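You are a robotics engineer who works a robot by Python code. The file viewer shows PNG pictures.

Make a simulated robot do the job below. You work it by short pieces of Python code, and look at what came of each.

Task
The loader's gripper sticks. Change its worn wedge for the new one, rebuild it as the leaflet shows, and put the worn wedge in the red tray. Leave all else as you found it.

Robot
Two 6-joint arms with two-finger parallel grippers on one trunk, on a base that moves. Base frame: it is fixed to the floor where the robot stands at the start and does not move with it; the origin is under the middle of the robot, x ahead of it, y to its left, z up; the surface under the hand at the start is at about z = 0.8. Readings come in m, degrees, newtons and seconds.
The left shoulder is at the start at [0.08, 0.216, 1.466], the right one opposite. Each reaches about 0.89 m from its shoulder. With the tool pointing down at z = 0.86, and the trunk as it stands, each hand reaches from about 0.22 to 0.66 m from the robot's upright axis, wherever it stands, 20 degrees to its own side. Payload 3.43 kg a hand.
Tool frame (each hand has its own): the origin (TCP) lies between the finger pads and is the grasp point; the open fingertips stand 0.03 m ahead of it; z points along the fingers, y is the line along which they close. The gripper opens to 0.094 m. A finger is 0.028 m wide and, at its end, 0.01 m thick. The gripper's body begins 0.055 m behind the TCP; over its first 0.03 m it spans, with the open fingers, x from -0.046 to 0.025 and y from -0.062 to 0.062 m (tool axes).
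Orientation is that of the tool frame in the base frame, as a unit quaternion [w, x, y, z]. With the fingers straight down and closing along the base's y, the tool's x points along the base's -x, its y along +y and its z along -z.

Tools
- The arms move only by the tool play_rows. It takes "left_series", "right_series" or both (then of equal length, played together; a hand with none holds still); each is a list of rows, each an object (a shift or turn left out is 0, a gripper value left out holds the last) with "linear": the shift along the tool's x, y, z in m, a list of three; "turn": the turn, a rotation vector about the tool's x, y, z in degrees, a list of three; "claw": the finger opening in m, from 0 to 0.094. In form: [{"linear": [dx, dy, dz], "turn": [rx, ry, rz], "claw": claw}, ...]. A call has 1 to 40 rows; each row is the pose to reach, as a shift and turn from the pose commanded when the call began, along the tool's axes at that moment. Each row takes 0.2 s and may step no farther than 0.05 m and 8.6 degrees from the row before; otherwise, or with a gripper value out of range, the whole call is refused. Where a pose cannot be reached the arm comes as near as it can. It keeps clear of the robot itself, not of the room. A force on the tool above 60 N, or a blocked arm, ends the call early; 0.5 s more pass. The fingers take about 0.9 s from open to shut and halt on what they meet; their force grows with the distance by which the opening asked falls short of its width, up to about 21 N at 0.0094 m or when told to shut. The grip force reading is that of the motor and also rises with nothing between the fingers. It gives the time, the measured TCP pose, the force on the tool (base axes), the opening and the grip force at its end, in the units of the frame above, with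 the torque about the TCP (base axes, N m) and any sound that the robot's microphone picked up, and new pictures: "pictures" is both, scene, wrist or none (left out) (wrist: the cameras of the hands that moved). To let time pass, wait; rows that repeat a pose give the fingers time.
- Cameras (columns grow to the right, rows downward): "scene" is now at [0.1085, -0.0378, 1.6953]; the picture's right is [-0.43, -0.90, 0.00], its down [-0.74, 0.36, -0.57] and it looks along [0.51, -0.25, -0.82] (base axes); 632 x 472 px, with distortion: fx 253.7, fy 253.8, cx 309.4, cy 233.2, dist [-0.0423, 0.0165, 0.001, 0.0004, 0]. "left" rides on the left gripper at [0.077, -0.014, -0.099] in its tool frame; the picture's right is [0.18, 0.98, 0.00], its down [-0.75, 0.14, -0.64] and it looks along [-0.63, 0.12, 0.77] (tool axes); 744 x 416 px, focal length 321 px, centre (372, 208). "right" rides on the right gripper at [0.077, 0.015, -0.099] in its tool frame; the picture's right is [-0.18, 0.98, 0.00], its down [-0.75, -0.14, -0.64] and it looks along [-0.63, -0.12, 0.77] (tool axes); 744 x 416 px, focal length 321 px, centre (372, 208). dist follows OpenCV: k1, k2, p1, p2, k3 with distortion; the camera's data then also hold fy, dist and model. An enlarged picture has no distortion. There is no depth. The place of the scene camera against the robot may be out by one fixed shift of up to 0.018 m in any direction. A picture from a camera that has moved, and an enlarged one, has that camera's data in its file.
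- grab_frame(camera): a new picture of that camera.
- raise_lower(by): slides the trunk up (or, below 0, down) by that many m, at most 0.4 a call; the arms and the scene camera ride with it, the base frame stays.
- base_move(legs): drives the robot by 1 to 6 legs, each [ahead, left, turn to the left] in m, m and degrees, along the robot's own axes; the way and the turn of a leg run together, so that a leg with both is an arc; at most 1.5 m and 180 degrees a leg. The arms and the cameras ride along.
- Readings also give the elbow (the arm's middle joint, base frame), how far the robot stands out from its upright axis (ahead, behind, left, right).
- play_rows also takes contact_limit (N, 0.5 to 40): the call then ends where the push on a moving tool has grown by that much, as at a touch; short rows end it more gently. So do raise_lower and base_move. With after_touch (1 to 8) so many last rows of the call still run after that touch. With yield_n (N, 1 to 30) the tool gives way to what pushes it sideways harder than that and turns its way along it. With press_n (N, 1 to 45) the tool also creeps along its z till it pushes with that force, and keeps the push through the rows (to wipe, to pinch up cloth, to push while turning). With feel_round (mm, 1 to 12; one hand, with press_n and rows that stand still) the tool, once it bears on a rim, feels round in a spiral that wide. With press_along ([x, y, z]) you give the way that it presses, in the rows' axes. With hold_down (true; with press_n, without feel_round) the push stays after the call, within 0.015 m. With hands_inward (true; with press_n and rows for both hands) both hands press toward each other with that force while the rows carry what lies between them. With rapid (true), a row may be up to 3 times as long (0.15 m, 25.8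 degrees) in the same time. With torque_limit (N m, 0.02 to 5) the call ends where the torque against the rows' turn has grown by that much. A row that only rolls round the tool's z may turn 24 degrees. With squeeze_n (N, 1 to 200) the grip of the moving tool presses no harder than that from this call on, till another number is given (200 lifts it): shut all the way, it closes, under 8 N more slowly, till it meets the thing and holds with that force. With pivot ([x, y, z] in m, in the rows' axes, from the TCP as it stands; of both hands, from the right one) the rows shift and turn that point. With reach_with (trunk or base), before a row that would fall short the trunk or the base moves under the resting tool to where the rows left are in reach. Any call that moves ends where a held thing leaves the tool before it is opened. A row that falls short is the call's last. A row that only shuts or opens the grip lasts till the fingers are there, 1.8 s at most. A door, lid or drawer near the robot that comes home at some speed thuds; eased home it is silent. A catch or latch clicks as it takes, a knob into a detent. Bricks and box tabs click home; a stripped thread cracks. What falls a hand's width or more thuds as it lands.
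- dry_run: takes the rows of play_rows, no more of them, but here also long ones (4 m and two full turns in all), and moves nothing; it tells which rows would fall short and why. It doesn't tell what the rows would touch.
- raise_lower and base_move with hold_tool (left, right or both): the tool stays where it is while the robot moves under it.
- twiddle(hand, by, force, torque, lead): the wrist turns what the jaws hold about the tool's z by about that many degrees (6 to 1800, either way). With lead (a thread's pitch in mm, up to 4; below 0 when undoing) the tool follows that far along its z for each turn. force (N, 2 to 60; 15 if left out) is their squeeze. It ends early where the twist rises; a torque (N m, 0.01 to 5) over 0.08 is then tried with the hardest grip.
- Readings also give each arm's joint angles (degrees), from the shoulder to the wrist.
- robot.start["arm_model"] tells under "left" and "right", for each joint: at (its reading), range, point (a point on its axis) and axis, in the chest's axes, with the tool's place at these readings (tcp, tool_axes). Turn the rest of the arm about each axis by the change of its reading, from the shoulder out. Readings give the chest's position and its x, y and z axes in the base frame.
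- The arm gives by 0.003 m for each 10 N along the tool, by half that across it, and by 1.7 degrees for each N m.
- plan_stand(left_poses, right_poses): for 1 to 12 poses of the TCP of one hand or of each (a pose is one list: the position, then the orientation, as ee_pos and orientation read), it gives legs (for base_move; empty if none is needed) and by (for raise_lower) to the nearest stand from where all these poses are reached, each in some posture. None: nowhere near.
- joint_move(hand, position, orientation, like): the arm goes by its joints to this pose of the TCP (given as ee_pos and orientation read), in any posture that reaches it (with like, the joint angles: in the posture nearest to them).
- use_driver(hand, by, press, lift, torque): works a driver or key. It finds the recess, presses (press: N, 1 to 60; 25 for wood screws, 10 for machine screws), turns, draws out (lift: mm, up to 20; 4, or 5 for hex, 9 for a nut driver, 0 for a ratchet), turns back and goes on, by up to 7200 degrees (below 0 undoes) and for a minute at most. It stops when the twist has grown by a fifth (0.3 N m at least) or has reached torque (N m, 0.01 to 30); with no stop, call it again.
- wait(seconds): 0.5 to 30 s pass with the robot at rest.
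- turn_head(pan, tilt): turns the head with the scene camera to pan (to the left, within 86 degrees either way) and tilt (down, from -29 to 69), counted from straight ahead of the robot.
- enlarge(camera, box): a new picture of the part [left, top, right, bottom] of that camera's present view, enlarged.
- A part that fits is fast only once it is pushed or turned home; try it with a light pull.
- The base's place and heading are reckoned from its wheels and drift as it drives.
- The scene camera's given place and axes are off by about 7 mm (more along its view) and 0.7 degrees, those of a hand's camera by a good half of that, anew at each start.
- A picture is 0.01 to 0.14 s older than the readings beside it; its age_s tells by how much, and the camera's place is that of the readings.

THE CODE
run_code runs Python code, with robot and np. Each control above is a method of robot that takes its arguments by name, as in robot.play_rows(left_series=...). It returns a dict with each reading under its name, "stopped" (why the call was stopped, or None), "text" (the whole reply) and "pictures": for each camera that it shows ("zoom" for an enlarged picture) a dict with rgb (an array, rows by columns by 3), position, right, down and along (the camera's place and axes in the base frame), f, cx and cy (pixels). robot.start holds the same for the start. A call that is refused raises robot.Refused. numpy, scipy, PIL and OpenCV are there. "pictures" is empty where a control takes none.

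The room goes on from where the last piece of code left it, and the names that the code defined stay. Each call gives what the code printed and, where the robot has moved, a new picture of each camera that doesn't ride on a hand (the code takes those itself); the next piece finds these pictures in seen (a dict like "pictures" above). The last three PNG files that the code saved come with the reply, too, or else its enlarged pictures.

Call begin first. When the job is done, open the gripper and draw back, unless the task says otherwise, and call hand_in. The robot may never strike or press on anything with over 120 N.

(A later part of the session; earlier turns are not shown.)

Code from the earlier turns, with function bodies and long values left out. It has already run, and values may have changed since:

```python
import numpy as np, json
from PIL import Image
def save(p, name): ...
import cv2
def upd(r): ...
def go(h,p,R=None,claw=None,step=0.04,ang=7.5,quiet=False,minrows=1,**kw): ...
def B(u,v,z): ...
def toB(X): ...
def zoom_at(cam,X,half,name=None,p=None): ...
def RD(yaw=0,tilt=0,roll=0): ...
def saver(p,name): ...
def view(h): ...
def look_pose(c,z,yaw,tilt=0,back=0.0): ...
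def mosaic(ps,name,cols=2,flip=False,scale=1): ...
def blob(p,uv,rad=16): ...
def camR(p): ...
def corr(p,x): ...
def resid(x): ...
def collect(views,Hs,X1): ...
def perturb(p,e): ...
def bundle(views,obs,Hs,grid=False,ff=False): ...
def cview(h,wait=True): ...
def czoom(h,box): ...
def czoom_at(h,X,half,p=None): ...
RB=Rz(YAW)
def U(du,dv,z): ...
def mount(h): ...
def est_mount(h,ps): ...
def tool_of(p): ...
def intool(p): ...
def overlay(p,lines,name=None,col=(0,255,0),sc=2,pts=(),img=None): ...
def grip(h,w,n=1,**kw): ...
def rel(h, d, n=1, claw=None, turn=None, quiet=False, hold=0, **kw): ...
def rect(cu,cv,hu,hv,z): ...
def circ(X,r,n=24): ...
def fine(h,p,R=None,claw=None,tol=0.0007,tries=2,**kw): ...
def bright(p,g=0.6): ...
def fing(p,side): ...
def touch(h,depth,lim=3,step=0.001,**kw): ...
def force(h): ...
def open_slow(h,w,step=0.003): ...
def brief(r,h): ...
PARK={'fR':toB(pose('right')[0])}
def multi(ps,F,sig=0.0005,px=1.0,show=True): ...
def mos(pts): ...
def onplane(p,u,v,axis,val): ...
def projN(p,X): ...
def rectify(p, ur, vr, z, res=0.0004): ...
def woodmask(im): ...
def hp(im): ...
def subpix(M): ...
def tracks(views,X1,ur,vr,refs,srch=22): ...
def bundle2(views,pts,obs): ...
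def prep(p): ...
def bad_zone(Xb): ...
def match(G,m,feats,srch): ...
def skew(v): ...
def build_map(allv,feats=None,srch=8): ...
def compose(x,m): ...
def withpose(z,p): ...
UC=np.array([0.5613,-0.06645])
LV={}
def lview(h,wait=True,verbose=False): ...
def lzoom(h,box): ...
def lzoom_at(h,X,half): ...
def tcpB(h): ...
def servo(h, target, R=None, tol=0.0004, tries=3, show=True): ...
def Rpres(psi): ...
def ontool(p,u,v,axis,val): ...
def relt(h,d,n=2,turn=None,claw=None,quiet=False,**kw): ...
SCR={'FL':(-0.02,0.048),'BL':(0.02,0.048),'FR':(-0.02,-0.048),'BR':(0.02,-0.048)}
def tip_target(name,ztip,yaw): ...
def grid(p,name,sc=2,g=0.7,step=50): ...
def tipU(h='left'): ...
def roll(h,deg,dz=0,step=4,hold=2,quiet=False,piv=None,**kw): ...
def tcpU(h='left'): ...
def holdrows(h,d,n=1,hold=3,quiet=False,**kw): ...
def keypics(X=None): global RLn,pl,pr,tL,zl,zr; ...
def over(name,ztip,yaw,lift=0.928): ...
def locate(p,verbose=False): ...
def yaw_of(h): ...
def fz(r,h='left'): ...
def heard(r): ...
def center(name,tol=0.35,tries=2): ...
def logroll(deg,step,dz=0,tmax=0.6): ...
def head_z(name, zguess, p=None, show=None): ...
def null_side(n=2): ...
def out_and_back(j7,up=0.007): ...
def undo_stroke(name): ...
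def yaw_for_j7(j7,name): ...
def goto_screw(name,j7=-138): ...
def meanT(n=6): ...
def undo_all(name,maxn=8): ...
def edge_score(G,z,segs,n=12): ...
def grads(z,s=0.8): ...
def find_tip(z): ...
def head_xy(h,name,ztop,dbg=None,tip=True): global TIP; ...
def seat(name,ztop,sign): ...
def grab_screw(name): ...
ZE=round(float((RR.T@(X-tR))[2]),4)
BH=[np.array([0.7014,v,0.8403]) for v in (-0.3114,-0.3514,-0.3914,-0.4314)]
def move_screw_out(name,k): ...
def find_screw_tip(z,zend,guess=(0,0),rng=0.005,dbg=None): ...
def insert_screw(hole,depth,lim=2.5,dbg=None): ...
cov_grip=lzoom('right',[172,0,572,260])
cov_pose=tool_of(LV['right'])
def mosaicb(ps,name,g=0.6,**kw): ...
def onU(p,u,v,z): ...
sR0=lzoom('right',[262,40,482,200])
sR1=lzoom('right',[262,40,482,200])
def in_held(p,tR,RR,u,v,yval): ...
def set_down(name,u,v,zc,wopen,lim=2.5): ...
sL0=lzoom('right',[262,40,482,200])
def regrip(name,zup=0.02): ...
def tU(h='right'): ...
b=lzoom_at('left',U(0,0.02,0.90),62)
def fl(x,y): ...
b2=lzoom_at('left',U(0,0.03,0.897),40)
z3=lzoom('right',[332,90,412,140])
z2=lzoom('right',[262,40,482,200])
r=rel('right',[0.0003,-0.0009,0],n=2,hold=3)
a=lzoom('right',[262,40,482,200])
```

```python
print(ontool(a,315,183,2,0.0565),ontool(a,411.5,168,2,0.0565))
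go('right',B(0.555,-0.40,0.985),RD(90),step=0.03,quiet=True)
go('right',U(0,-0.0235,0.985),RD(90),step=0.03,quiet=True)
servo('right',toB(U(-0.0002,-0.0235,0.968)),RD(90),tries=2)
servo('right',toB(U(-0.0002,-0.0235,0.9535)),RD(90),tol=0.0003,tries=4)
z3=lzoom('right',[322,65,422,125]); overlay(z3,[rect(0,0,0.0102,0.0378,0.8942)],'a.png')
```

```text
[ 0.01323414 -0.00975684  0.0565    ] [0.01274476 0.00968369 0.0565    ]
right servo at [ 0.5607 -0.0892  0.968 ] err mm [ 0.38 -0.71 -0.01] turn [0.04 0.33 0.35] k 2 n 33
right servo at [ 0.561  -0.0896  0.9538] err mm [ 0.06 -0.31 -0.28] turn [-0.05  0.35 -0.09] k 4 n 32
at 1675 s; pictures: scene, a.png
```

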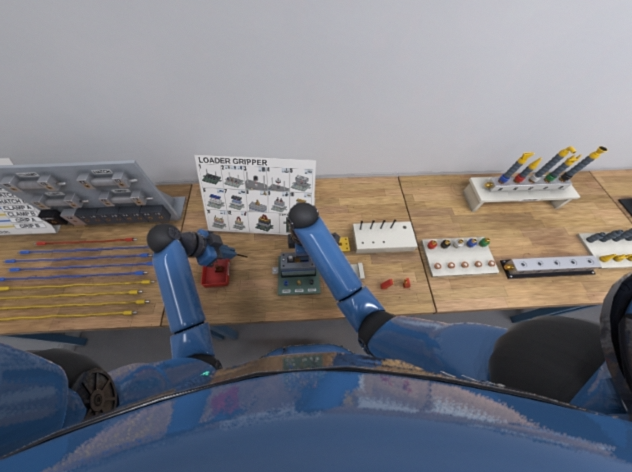

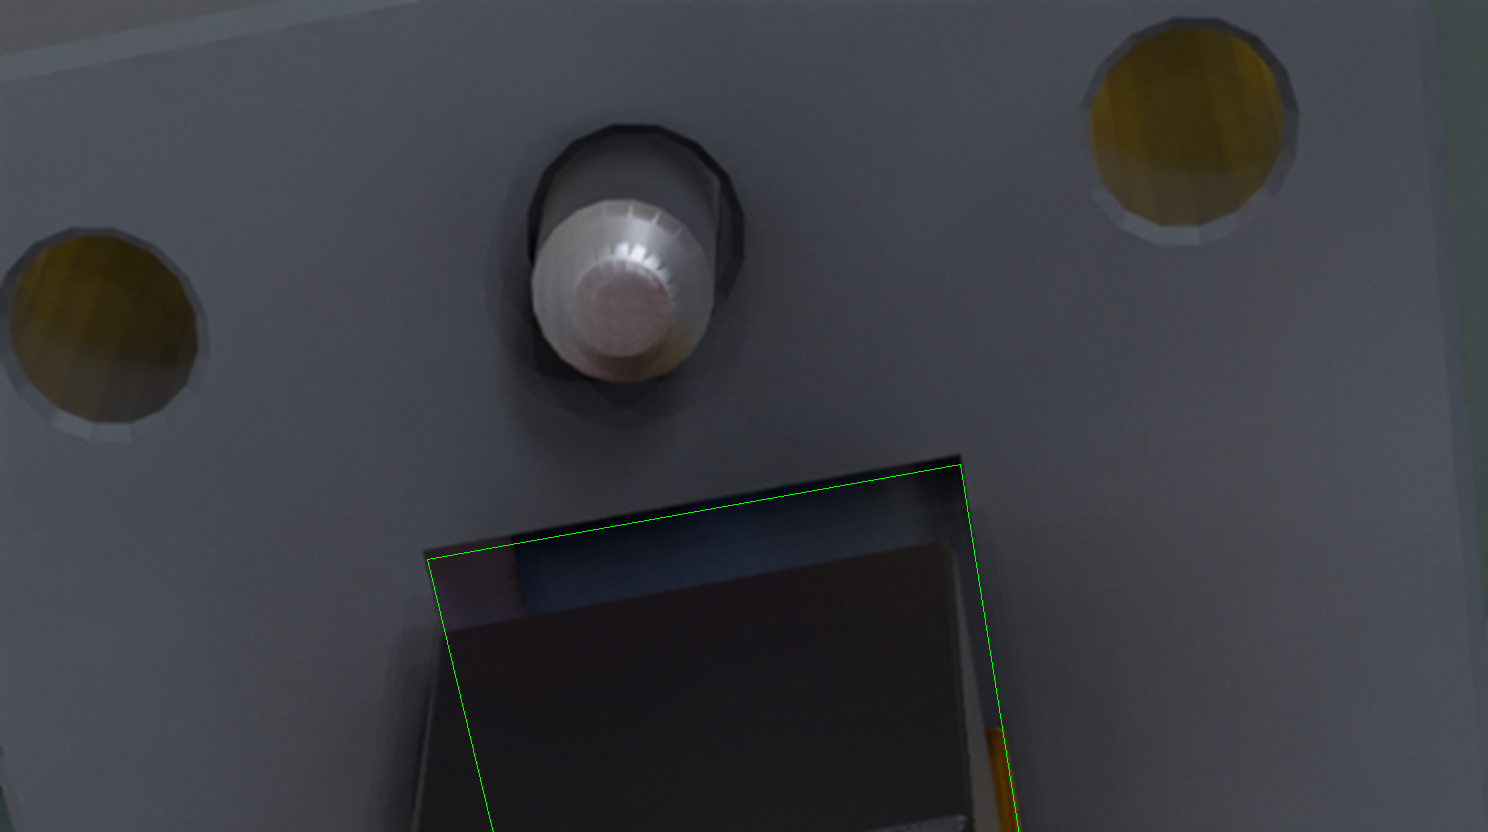

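```python
servo('right',toB(U(-0.0005,-0.0233,0.9525)),None,tol=0.0003,tries=3)
r=touch('right',0.012,2.5); lview('right'); print(tU())
if not r['stopped']:
    servo('right',toB(U(-0.0004,-0.0234,0.937)),None,tol=0.0005,tries=2)
    r=touch('right',0.016,3); lview('right'); print(tU())
    for k in range(5):
        r=rel('right',[0,0,-0.0007],hold=3); lview('right',False); print(tU())
        if fz(r,'right')[2]>2: break
z2=lzoom('right',[262,40,482,200]); mosaic([bright(z2),bright(sR0)],'a.png')
```

```text
right servo at [ 0.5609 -0.0903  0.9527] err mm [-0.08  0.56 -0.2 ] turn [0. 0. 0.] k 3 n 34
right t 1681.3 B [0.5615, -0.0893, 0.9415] ypr [90.0, 0.0, -0.4] F [-1.3, -0.3, -0.1] T [-0.02, 0.02, 0.0] w 0.0092 gf 20.8 
[ 2.000e-01 -2.340e+01  9.411e+02]
right servo at [ 0.5609 -0.0898  0.9372] err mm [ 0.04 -0.02 -0.23] turn [0. 0. 0.] k 1 n 35
right t 1686.4 B [0.5614, -0.0892, 0.9261] ypr [90.0, -0.1, -0.5] F [0.2, 0.5, -1.3] T [-0.02, -0.02, 0.0] w 0.0092 gf 21.0 STOP stopped in row 12 (right hand): the force on the tool changed by as much as was asked; the commanded pose now 
[-9.000e-01 -2.270e+01  9.272e+02]
right t 1687.8 B [0.5609, -0.0903, 0.9262] ypr [90.0, -0.1, -0.5] F [0.1, 0.4, 0.1] T [-0.03, 0.03, -0.03] w 0.0092 gf 21.0 
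[ 2.000e-01 -2.390e+01  9.267e+02]
right t 1688.7 B [0.5605, -0.0901, 0.9261] ypr [90.0, 0.1, -0.5] F [0.5, -0.3, 2.8] T [-0.09, 0.04, 0.02] w 0.0092 gf 21.6 
[-2.000e-01 -2.370e+01  9.267e+02]
at 1689 s; pictures: scene, a.png
```

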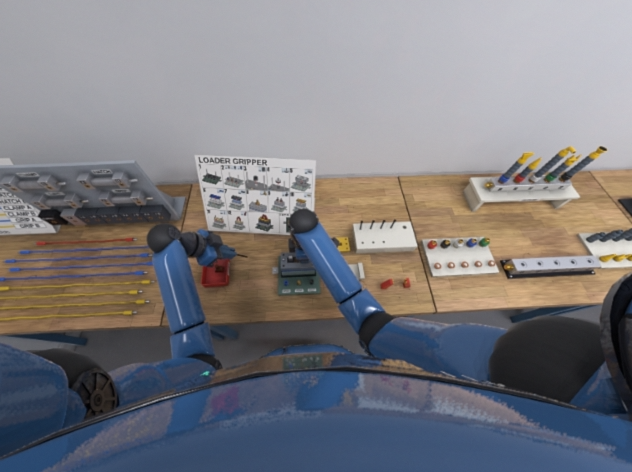

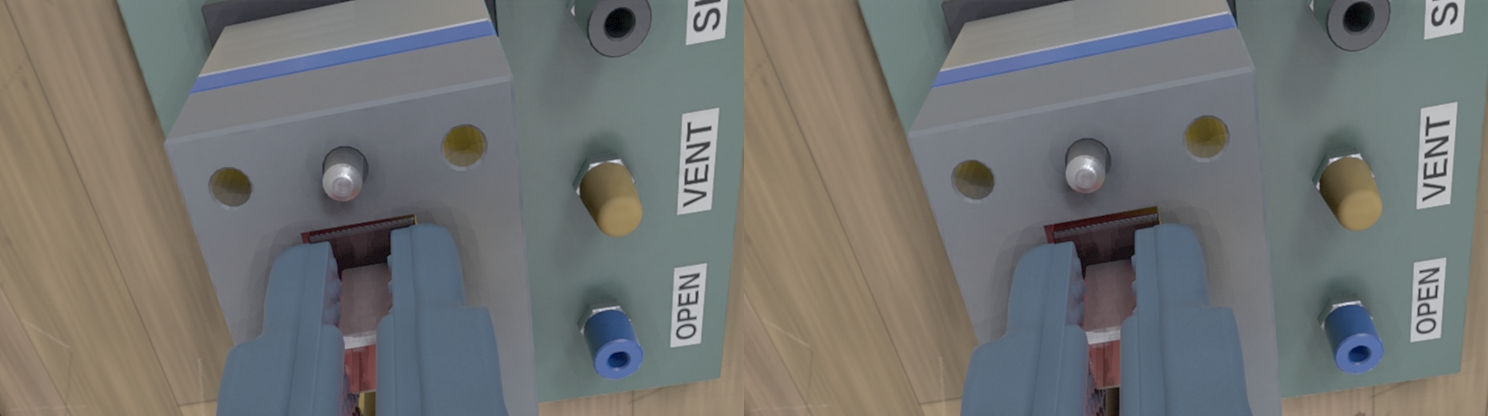

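```python
rel('right',[0,0,0.0008],hold=1,quiet=True)
r=rel('right',[0,0.001,0],n=2,hold=3); lview('right',False); print(tU())
open_slow('right',0.022)
rel('right',[0,0,0.04],n=6,quiet=True)
ins2=[]
for (du,dv,z,yaw,tilt) in [(0,0.02,0.965,90,0),(0.01,0,0.965,0,0),(0.04,0,0.97,0,-12),(-0.02,0,0.955,0,25)]:
    r=go('right',U(du,dv,z),RD(yaw,tilt),claw=0.094,quiet=True)
    lview('right'); ins2.append(lzoom_at('right',U(0,0,0.895),130))
ims=[]
for z in ins2:
    L=[rect(0,s*0.023,0.0052,0.0062,0.916) for s in(1,-1)]+[rect(0,s*0.023,0.0095,0.0135,0.8937) for s in (1,-1)]+[circ(U(0,0,0.9075),0.006)]
    q=dict(z); q['rgb']=bright(z); ims.append(np.asarray(overlay(q,L,sc=1)))
mosaic(ims,'a.png')
```

```text
right t 1690.3 B [0.5609, -0.0882, 0.9265] ypr [90.0, 0.2, -0.3] F [-0.1, -0.6, 0.9] T [-0.07, 0.01, 0.0] w 0.0092 gf 20.8 
[-3.000e-01 -2.260e+01  9.267e+02]
right t 1691.7 B [0.5606, -0.088, 0.9261] ypr [90.0, 0.2, -0.3] F [-0.1, -0.1, 0.0] T [0.01, 0.0, -0.01] w 0.0224 gf 0.0
at 1702 s; pictures: scene, a.png
```

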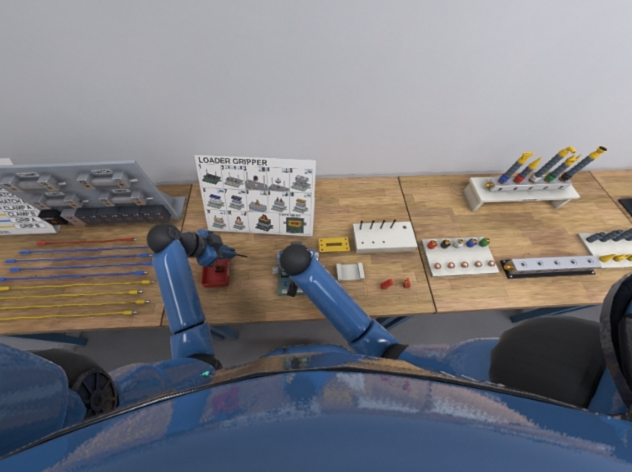

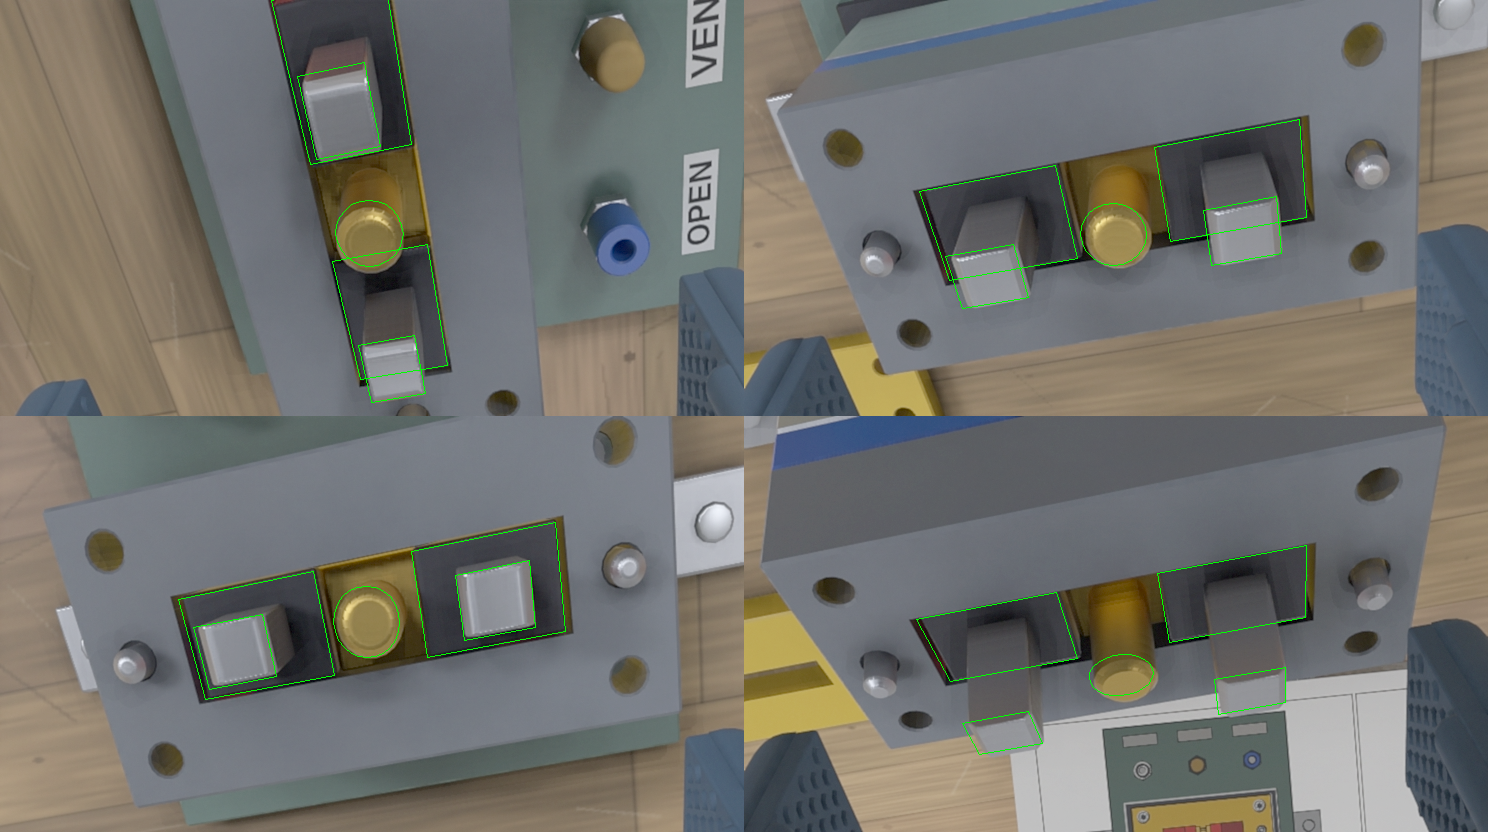

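```python
go('right',U(0,-0.03,0.975),RD(90),claw=0.075,quiet=True)
PARK['cover'][2]=0.8318
regrip('cover',0.025)
rel('right',[0,0,0.03],n=6); lview('right'); a=lzoom('right',[172,0,572,260])
def holes_in_tool(z,zt,dbg=None):
    out=[]; q=intool(z)
    return q
mosaic([a,cov_grip],'a.png')
ov=(np.asarray(a['rgb']).astype(float)*0.5+np.asarray(cov_grip['rgb'])*0.5).astype('uint8'); Image.fromarray(ov).resize((1488,832),Image.BICUBIC).save('b.png')
```

```text
right servo at [ 0.6538 -0.2064  0.8314] err mm [ 0.49 -0.31  0.36] turn [-0.   -0.06  0.22] k 4 n 13
right t 1716.0 B [0.6525, -0.2051, 0.8323] ypr [89.6, 0.0, 0.0] F [-0.3, -0.0, 0.2] T [0.11, -0.0, -0.02] w 0.0574 gf 21.4 
right t 1716.5 B [0.6525, -0.2051, 0.8323] ypr [89.6, 0.0, 0.0] F [-0.3, -0.0, 0.7] T [0.09, -0.05, -0.01] w 0.0574 gf 20.3 
[-0.00093324  0.00043536 -0.00026818]
right t 1718.0 B [0.6548, -0.2058, 0.8605] ypr [89.6, -0.1, 0.1] F [-0.2, 0.2, -1.9] T [0.01, 0.01, -0.02] w 0.0574 gf 20.7
at 1719 s; pictures: scene, a.png, b.png
```

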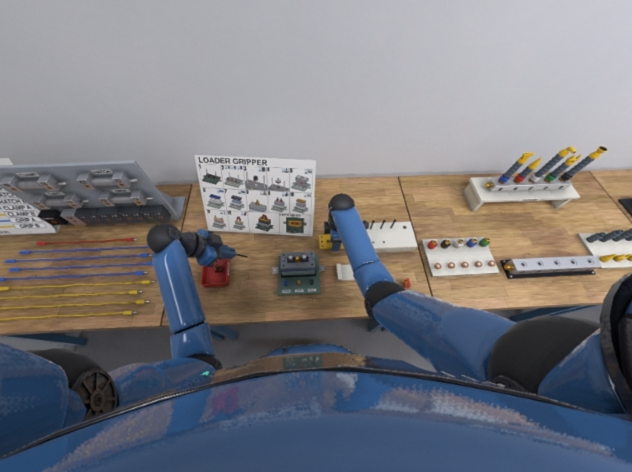

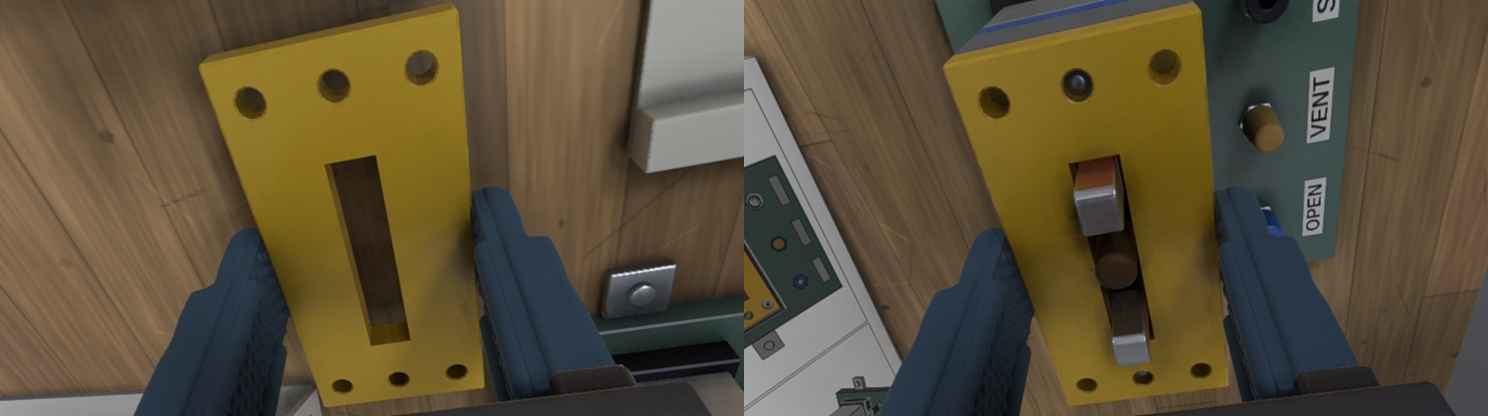

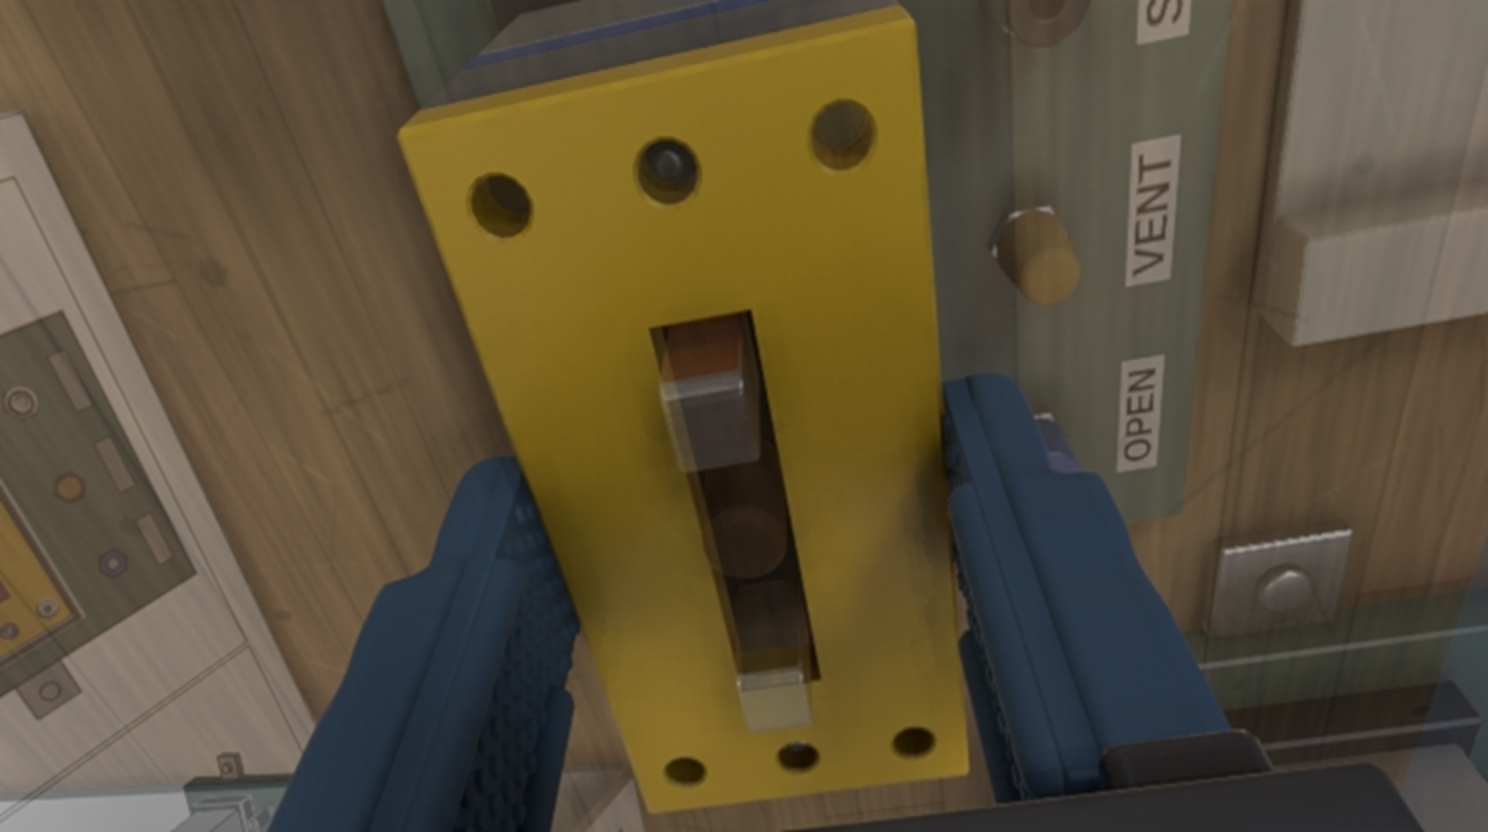

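```python
CP=toB(cov_pose[0]); CR=cov_pose[1]; print(CP-[*UC,0])
go('right',B(0.655,-0.205,0.968),RD(90),step=0.02,quiet=True)
go('right',B(CP[0],CP[1],0.966),CR,step=0.02,quiet=True)
servo('right',[CP[0],CP[1],0.9525],CR,tol=0.0003,tries=4)
lview('left',False); b=lzoom_at('left',U(0,0,0.91),70)
r=touch('right',0.009,3); lview('right'); print(tU())
if not r['stopped']:
    servo('right',[CP[0],CP[1],0.9425],CR,tol=0.0004,tries=3)
    r=touch('right',0.008,3); lview('right'); print(tU())
if not r['stopped']:
    servo('right',[CP[0],CP[1],0.9345],None,tol=0.0004,tries=3)
    r=touch('right',0.012,3.5); lview('right'); print(tU())
force('right')
z2=lzoom('right',[172,0,572,260]); lview('left',False); b2=lzoom_at('left',U(0,0,0.90),70)
mosaic([bright(b)[::-1,::-1],bright(b2)[::-1,::-1],z2,cov_grip],'a.png')
```

```text
[1.83435821e-06 2.13778043e-04 9.26211843e-01]
right servo at [ 0.5617 -0.0657  0.9526] err mm [-0.42 -0.5  -0.06] turn [ 0.07 -0.42  0.04] k 4 n 20
right t 1729.3 B [0.5613, -0.0662, 0.945] ypr [89.8, -0.1, 0.5] F [-0.3, -0.2, -1.8] T [-0.02, -0.02, -0.01] w 0.0574 gf 21.1 
[ 5.00e-01 -2.00e-01  9.44e+02]
right servo at [ 0.5615 -0.0658  0.9429] err mm [-0.24 -0.44 -0.44] turn [0.22 0.01 0.15] k 3 n 21
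right t 1735.6 B [0.5607, -0.065, 0.9346] ypr [89.8, 0.1, -0.1] F [-0.5, -0.1, -0.9] T [-0.02, -0.02, 0.03] w 0.0574 gf 21.1 
[ 2.000e-01 -4.000e-01  9.349e+02]
right servo at [ 0.5623 -0.0667  0.9345] err mm [-1.04  0.46 -0.04] turn [0. 0. 0.] k 3 n 21
right t 1742.5 B [0.5608, -0.0668, 0.9267] ypr [89.8, -0.1, -0.1] F [0.2, 2.2, -1.8] T [0.04, 0.05, 0.0] w 0.0574 gf 20.7 STOP stopped in row 10 (right hand): the force on the tool changed by as much as was asked; the commanded pose now 
[4.00e-01 2.00e-01 9.27e+02]
right t 1743.5 B [0.5608, -0.0668, 0.9267] ypr [89.8, -0.1, -0.1] F [-0.7, 2.0, -1.9] T [0.04, -0.01, 0.04] w 0.0574 gf 20.7
at 1744 s; pictures: scene, a.png
```

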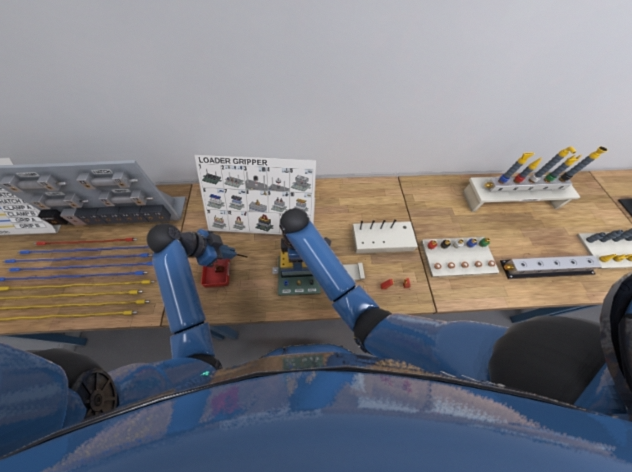

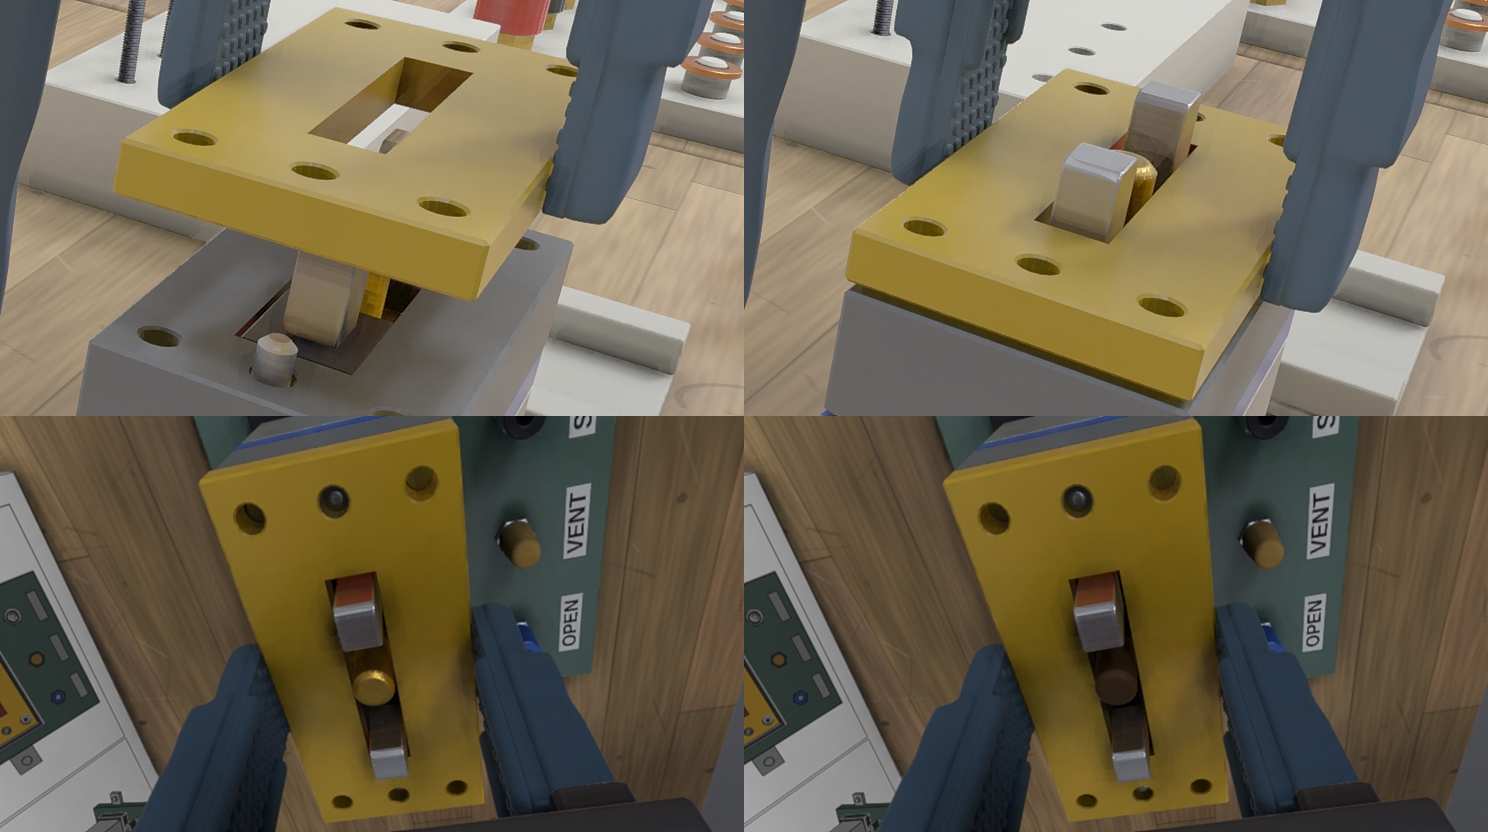

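```python
rel('right',[0,0.0004,-0.0005],hold=3)
for k in range(6):
    r=rel('right',[0,0,-0.0007],hold=3); lview('right',False); print(tU())
    if fz(r,'right')[2]>3: break
rel('right',[0,0,0.0008],hold=2)
open_slow('right',0.075)
rel('right',[0,0,0.04],n=6,quiet=True)
lview('right'); z2=lzoom('right',[172,0,572,260]); overlay(z2,[rect(0,0,0.029,0.0575,0.9037)]+[circ(U(a,b,0.9037),0.0035) for a in (-.02,0,.02) for b in (-.048,.048)],'a.png')
lview('left',False); b2=lzoom_at('left',U(0,0,0.90),70); saver(b2,'b.png')
```

```text
right t 1744.4 B [0.5618, -0.065, 0.9258] ypr [89.8, 0.1, -0.1] F [-1.0, 0.5, -1.2] T [-0.0, 0.04, 0.05] w 0.0574 gf 20.9 
right t 1745.3 B [0.5617, -0.0646, 0.9263] ypr [89.8, 0.1, -0.1] F [-0.8, 0.2, -1.0] T [0.07, 0.05, 0.05] w 0.0574 gf 20.7 
[5.000e-01 2.000e-01 9.256e+02]
right t 1746.2 B [0.5616, -0.0645, 0.9264] ypr [89.9, -0.1, -0.3] F [-0.3, -0.4, 1.4] T [0.14, 0.11, 0.04] w 0.0574 gf 20.9 
[4.000e-01 2.000e-01 9.257e+02]
right t 1747.1 B [0.5616, -0.0645, 0.9264] ypr [89.9, -0.1, -0.3] F [-0.3, -0.4, 3.5] T [0.12, 0.14, 0.02] w 0.0574 gf 20.8 
[4.000e-01 2.000e-01 9.257e+02]
right t 1747.8 B [0.5616, -0.0645, 0.9264] ypr [89.9, -0.1, -0.3] F [-0.0, -0.6, 0.9] T [0.09, 0.1, 0.02] w 0.0574 gf 20.9 
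right t 1749.8 B [0.562, -0.0656, 0.9245] ypr [89.9, 0.0, -0.3] F [0.0, 0.4, 0.3] T [0.03, -0.02, 0.0] w 0.0734 gf 0.0
at 1752 s; pictures: scene, a.png, b.png
```

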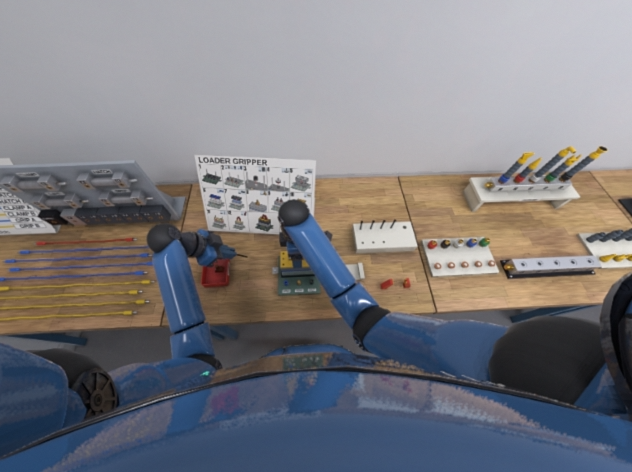

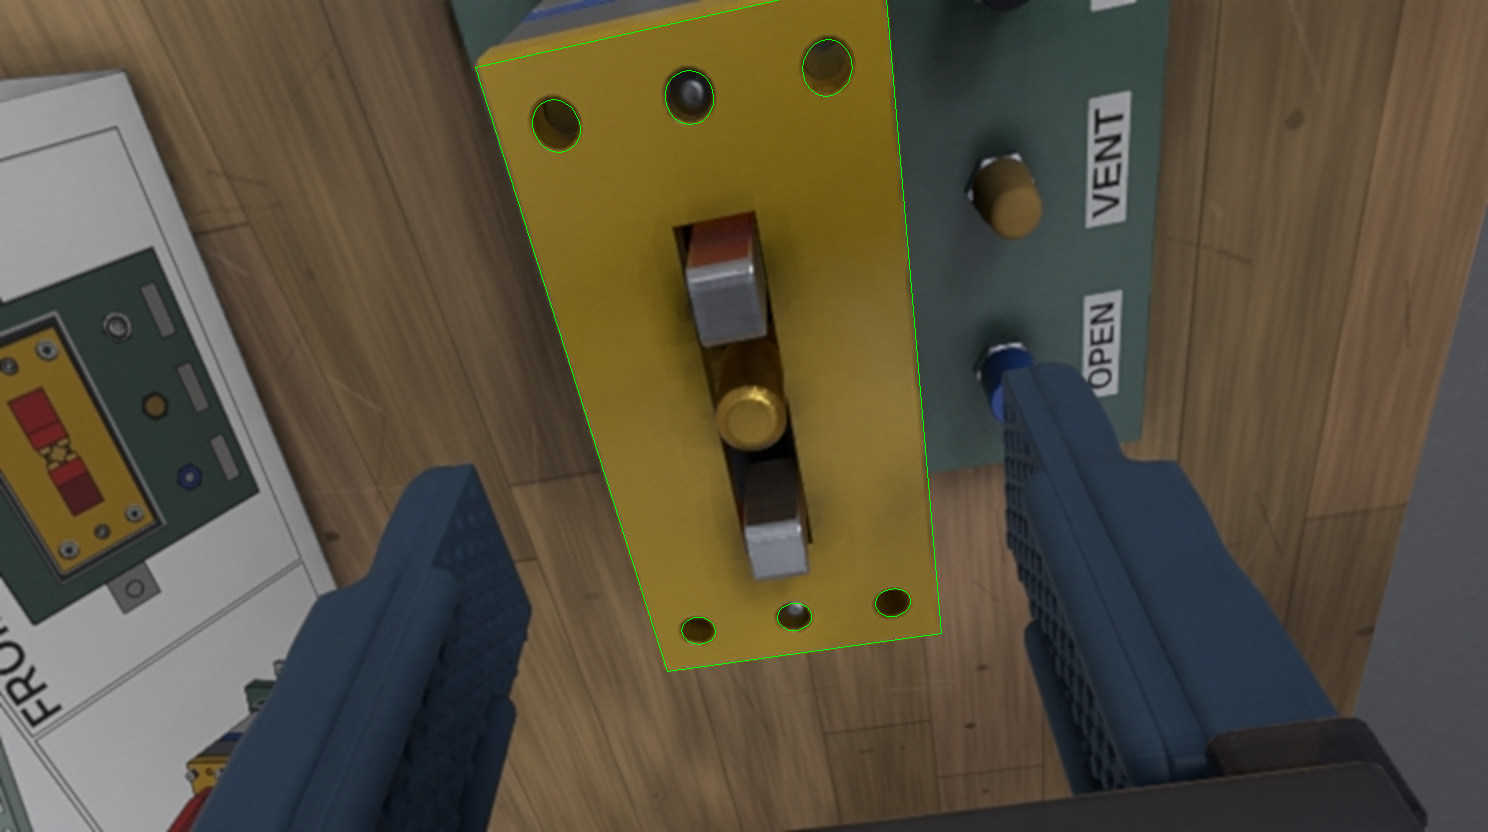

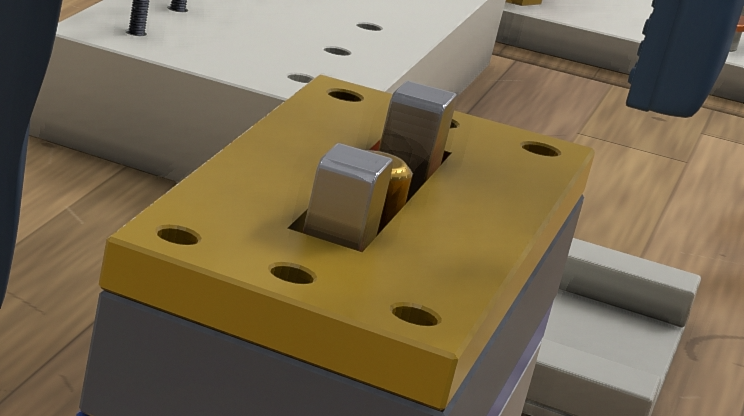

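```python
r=upd(robot.raise_lower(by=0.05)); print(r['chest position'])
go('left',B(0.56,0.15,0.99),RD(-65,30),quiet=True)
def parked_head(k,ztop=0.894,dbg=None):
    X0=B(BH[k][0],BH[k][1],ztop); lview('right'); z=lzoom_at('right',X0,62)
    g=np.asarray(z['rgb']).astype('f4'); dark=np.where((g[...,0]<105)&(np.abs(g[...,2]-g[...,0])<20),1.,-1.)
    base=np.array([X for zz in (-0.0004,-0.006) for X in circ(X0+[0,0,zz],0.005,32)])
    def sc(d):
        m=np.zeros(dark.shape,'uint8'); cv2.fillConvexPoly(m,cv2.convexHull(((projN(z,base+RB@np.array([d[0],d[1],0])/1000)-0.5)*16).astype('int32')),1,shift=4); return (dark*m).sum()/m.sum()
    b=max((sc((a,b)),a,b) for a in np.arange(-3,3.1,0.4) for b in np.arange(-3,3.1,0.4))
    b=max((sc((a,c)),a,c) for a in b[1]+np.arange(-.4,.41,.1) for c in b[2]+np.arange(-.4,.41,.1))
    if dbg: overlay(z,[circ(X0+RB@np.array([b[1],b[2],0])/1000,0.005)],dbg)
    return np.array(b[1:])/1000,round(b[0],2)
def fetch_screw(k,dbg=None):
    h=BH[k]+[0,-0.0003,0]
    go('right',B(h[0]-0.03,h[1]+0.03,0.975),RD(90),claw=0.02,quiet=True)
    go('right',B(h[0],h[1],0.95),RD(90),quiet=True)
    servo('right',[h[0],h[1],0.94],RD(90),tries=1,show=False)
    d,sc_=parked_head(k,dbg=dbg); print('head lean',np.round(d*1000,1),sc_)
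    assert sc_>0.8
    servo('right',[h[0]+d[0]*0.5,BH[k][1]+d[1],0.9153],RD(90),tol=0.0005,tries=3)
    r=grip('right',0.0,2)
    assert 0.008<r['right_gripper_width']<0.0102
    servo('right',[h[0],h[1],0.9165],RD(90),tol=0.0005,tries=2)
    r=rel('right',[0,0,0.048],n=14,contact_limit=5)
    assert not r['stopped']
    go('right',B(h[0],h[1],1.02),RD(90),step=0.025,quiet=True)
fetch_screw(0,'a.png')
go('right',B(0.62,-0.22,1.04),RD(90),step=0.025,quiet=True)
go('right',U(*SCR['BL'],1.04),RD(90),step=0.025)
servo('right',toB(U(*SCR['BL'],0.9037+ZE+0.016)),RD(90),tries=1)
tR,RR=tool_of(LV['right']); zr=lzoom_at('right',tR+RR@np.array([0,0,0.1]),62)
print(find_screw_tip(zr,ZE,dbg='b.png'))
```

```text
[0.0774, -0.1156, 1.5046]
head lean [-0.2  3.4] 0.82
right servo at [ 0.7017 -0.308   0.9151] err mm [-0.38  0.03  0.15] turn [0.1  0.   0.03] k 2 n 31
right t 1763.3 B [0.7025, -0.3078, 0.9149] ypr [89.9, -0.4, -0.0] F [-0.3, 0.1, 0.0] T [-0.01, 0.01, 0.0] w 0.0087 gf 20.6 
right servo at [ 0.7017 -0.3122  0.9164] err mm [-0.35  0.48  0.09] turn [-0.04 -0.34 -0.04] k 2 n 37
right t 1769.5 B [0.7009, -0.3113, 0.9635] ypr [90.0, -0.1, 0.3] F [0.7, 0.7, 0.6] T [0.03, 0.0, -0.01] w 0.0087 gf 21.5 
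right t 1774.3 B [0.5844, -0.0151, 1.0406] ypr [90.0, 0.1, 0.1] F [0.5, -0.4, 0.1] T [-0.01, -0.0, 0.0] w 0.0087 gf 21.0 
right servo at [ 0.5805 -0.0189  1.03  ] err mm [ 0.79  0.42 -0.83] turn [ 0.06 -0.16 -0.03] k 1 n 42
(array([ 3.000e-04, -1.000e-04,  1.095e-01]), np.float64(0.91))
at 1776 s; pictures: scene, a.png, b.png
```

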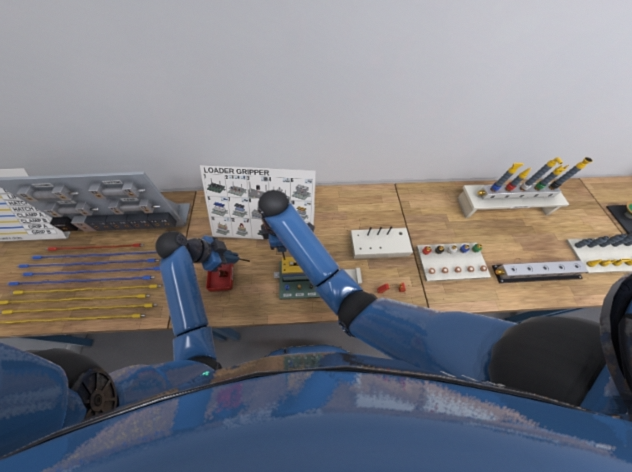

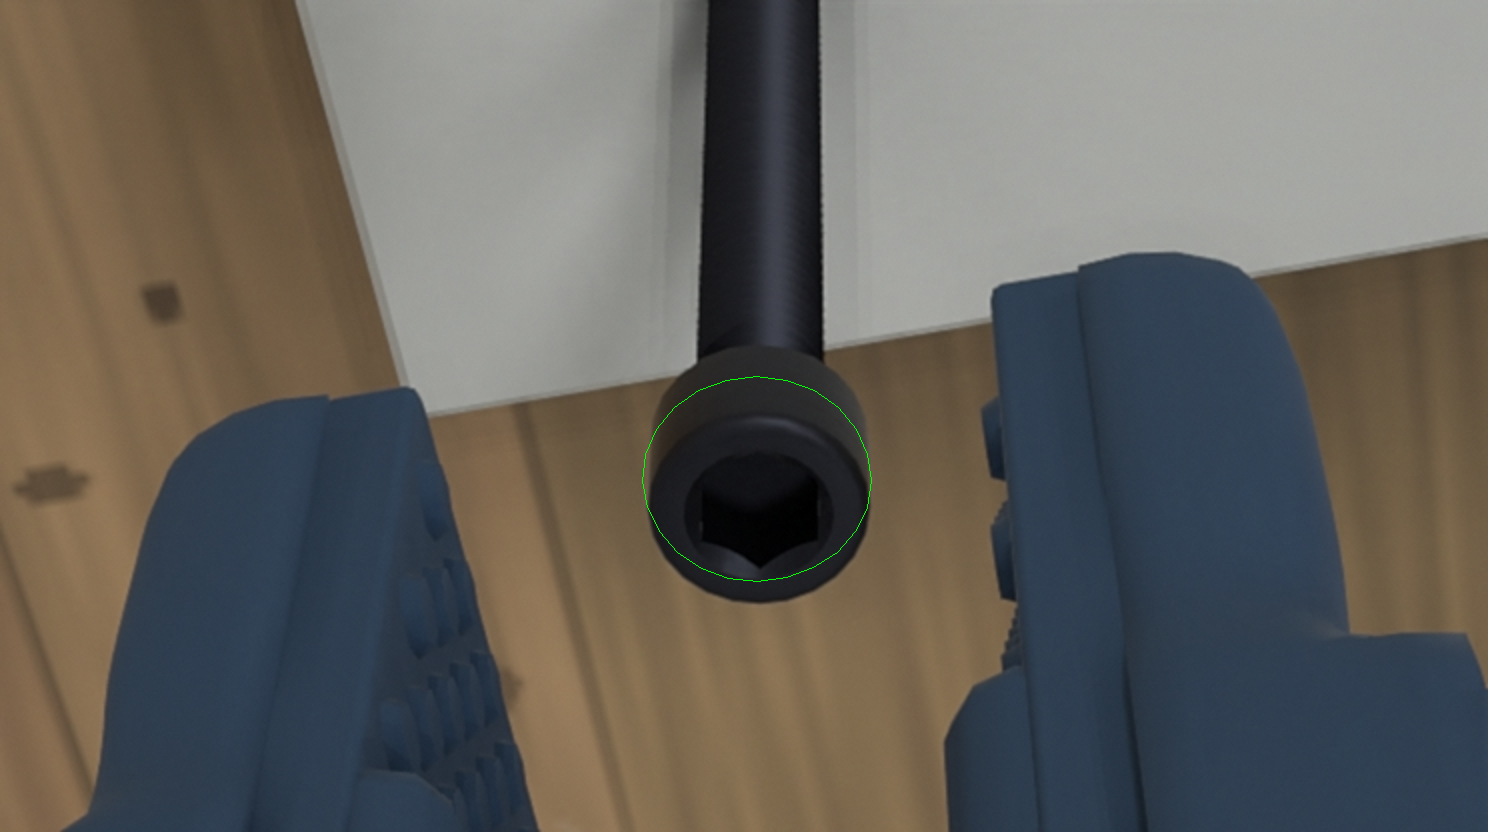

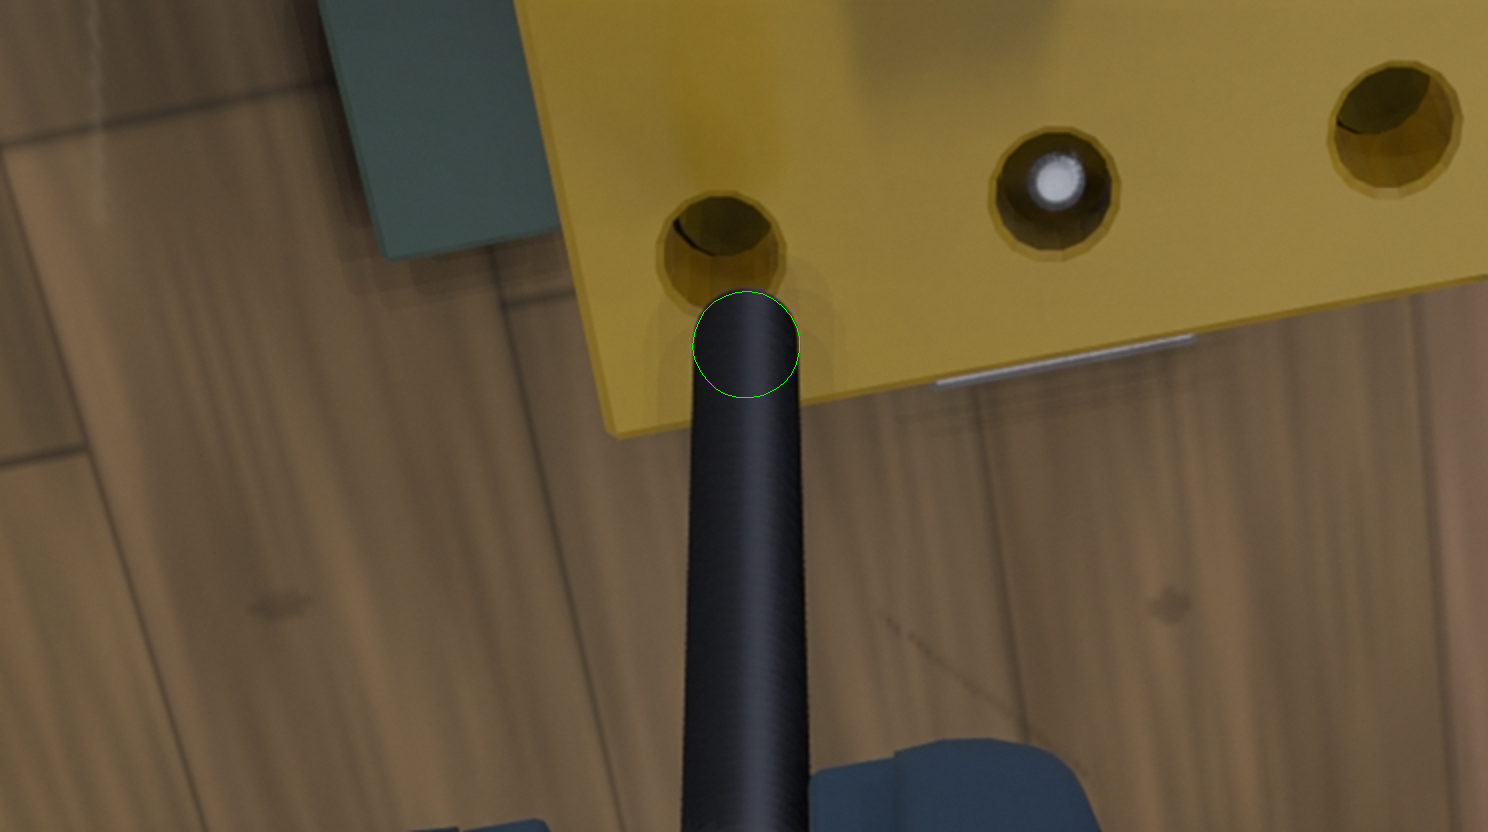

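```python
def screw_in(name,headx=0.0,dbg=None):
    hole=toB(U(*SCR[name],0.9037))
    servo('right',hole+[0,0,ZE+0.016],RD(90),tries=1,show=False)
    tR,RR=tool_of(LV['right']); zr=lzoom_at('right',tR+RR@np.array([0,0,0.1]),62)
    st,sc_=find_screw_tip(zr,ZE,dbg=dbg); print('tip',np.round(st*1000,1),sc_); assert sc_>0.75
    for att in range(3):
        t=toB(B(*hole)+[0,0,0.005]-RR@st)
        servo('right',t,None,tol=0.0005,tries=4)
        r=touch('right',0.010,2.5)
        if not r['stopped']: break
        rel('right',[0,0,0.004],n=2,quiet=True)
    else: return False
    tgt=hole+[0,headx,0]
    stops=0
    for k in range(12):
        lview('right'); t=tcpB('right'); left=t[2]-0.9345
        if left<0.003: break
        e=np.clip(tgt-t,-0.001,0.001)*0.7; dz=min(0.022,left-0.002)
        r=rel('right',[e[0],e[1],-dz],n=max(2,int(dz/0.002)),contact_limit=3.5,quiet=True)
        print('  z',tU(),'F',np.round(fz(r,'right'),1),'stopped' if r['stopped'] else '')
        if r['stopped']:
            stops+=1
            if stops>3: return False
            F_=force('right'); rel('right',[np.clip(F_[0]*0.0002,-.0005,.0005),np.clip(F_[1]*0.0002,-.0005,.0005),0.001],n=1,quiet=True)
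    r=touch('right',0.006,2.5,step=0.0005); lview('right'); print('rests at',tU())
    return bool(r['stopped'])
ok=screw_in('BL',headx=-0.0013); print(ok)
lview('left',False); saver(lzoom_at('left',U(0,0.02,0.91),62),'a.png')
```

```text
tip [  0.3  -0.2 109.5] 0.9
right servo at [ 0.5815 -0.0176  1.0181] err mm [-0.17 -0.51  0.14] turn [0. 0. 0.] k 4 n 47
right t 1785.0 B [0.5821, -0.0171, 1.0086] ypr [90.0, 0.1, 0.1] F [0.8, 0.7, 0.0] T [-0.01, -0.01, 0.0] w 0.0087 gf 21.1 
  z [  20.4   49.4 1008.7] F [-0.6  0.7 -0.5] 
  z [ 20.3  48.  986.4] F [ 0.1 -0.5 -0.8] 
  z [ 20.9  47.6 964.4] F [ 0.4  0.5 -0.3] 
  z [ 19.9  48.  942.4] F [ 0.2 -0.3 -0.2] 
right t 1797.7 B [0.58, -0.0202, 0.9353] ypr [90.0, 0.0, -0.4] F [2.4, -0.4, -2.2] T [0.01, -0.06, -0.01] w 0.0087 gf 21.1 STOP stopped in row 5 (right hand): the force on the tool changed by as much as was asked; the commanded pose now l
rests at [ 20.3  46.9 935. ]
True
at 1798 s; pictures: scene, a.png
```

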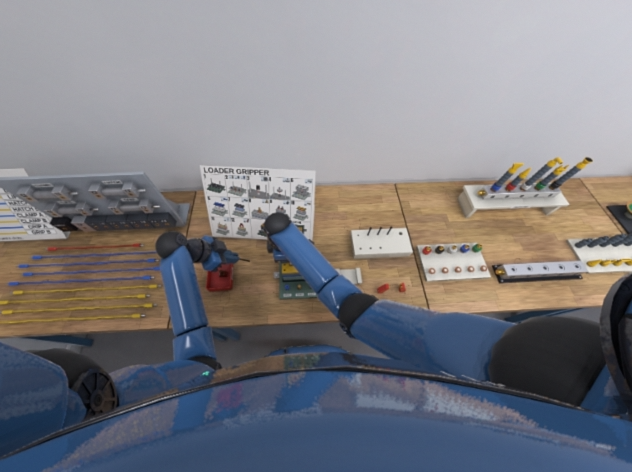

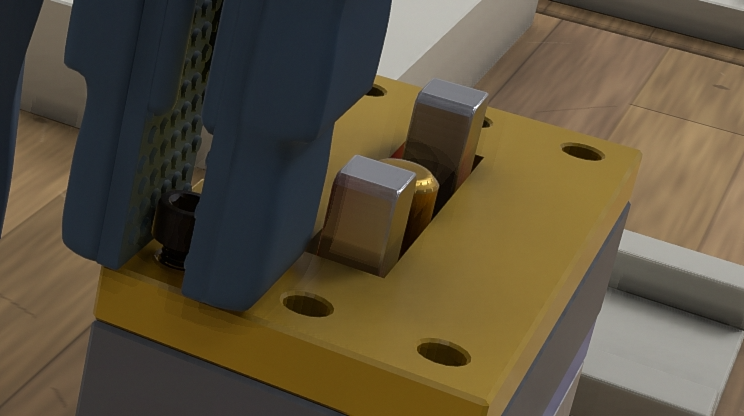

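```python
import inspect
lview('left'); z=lzoom_at('left',U(0.02,0.048,0.915),70); save(z,'a.png')
```

```text
at 1799 s; pictures: scene, a.png
```

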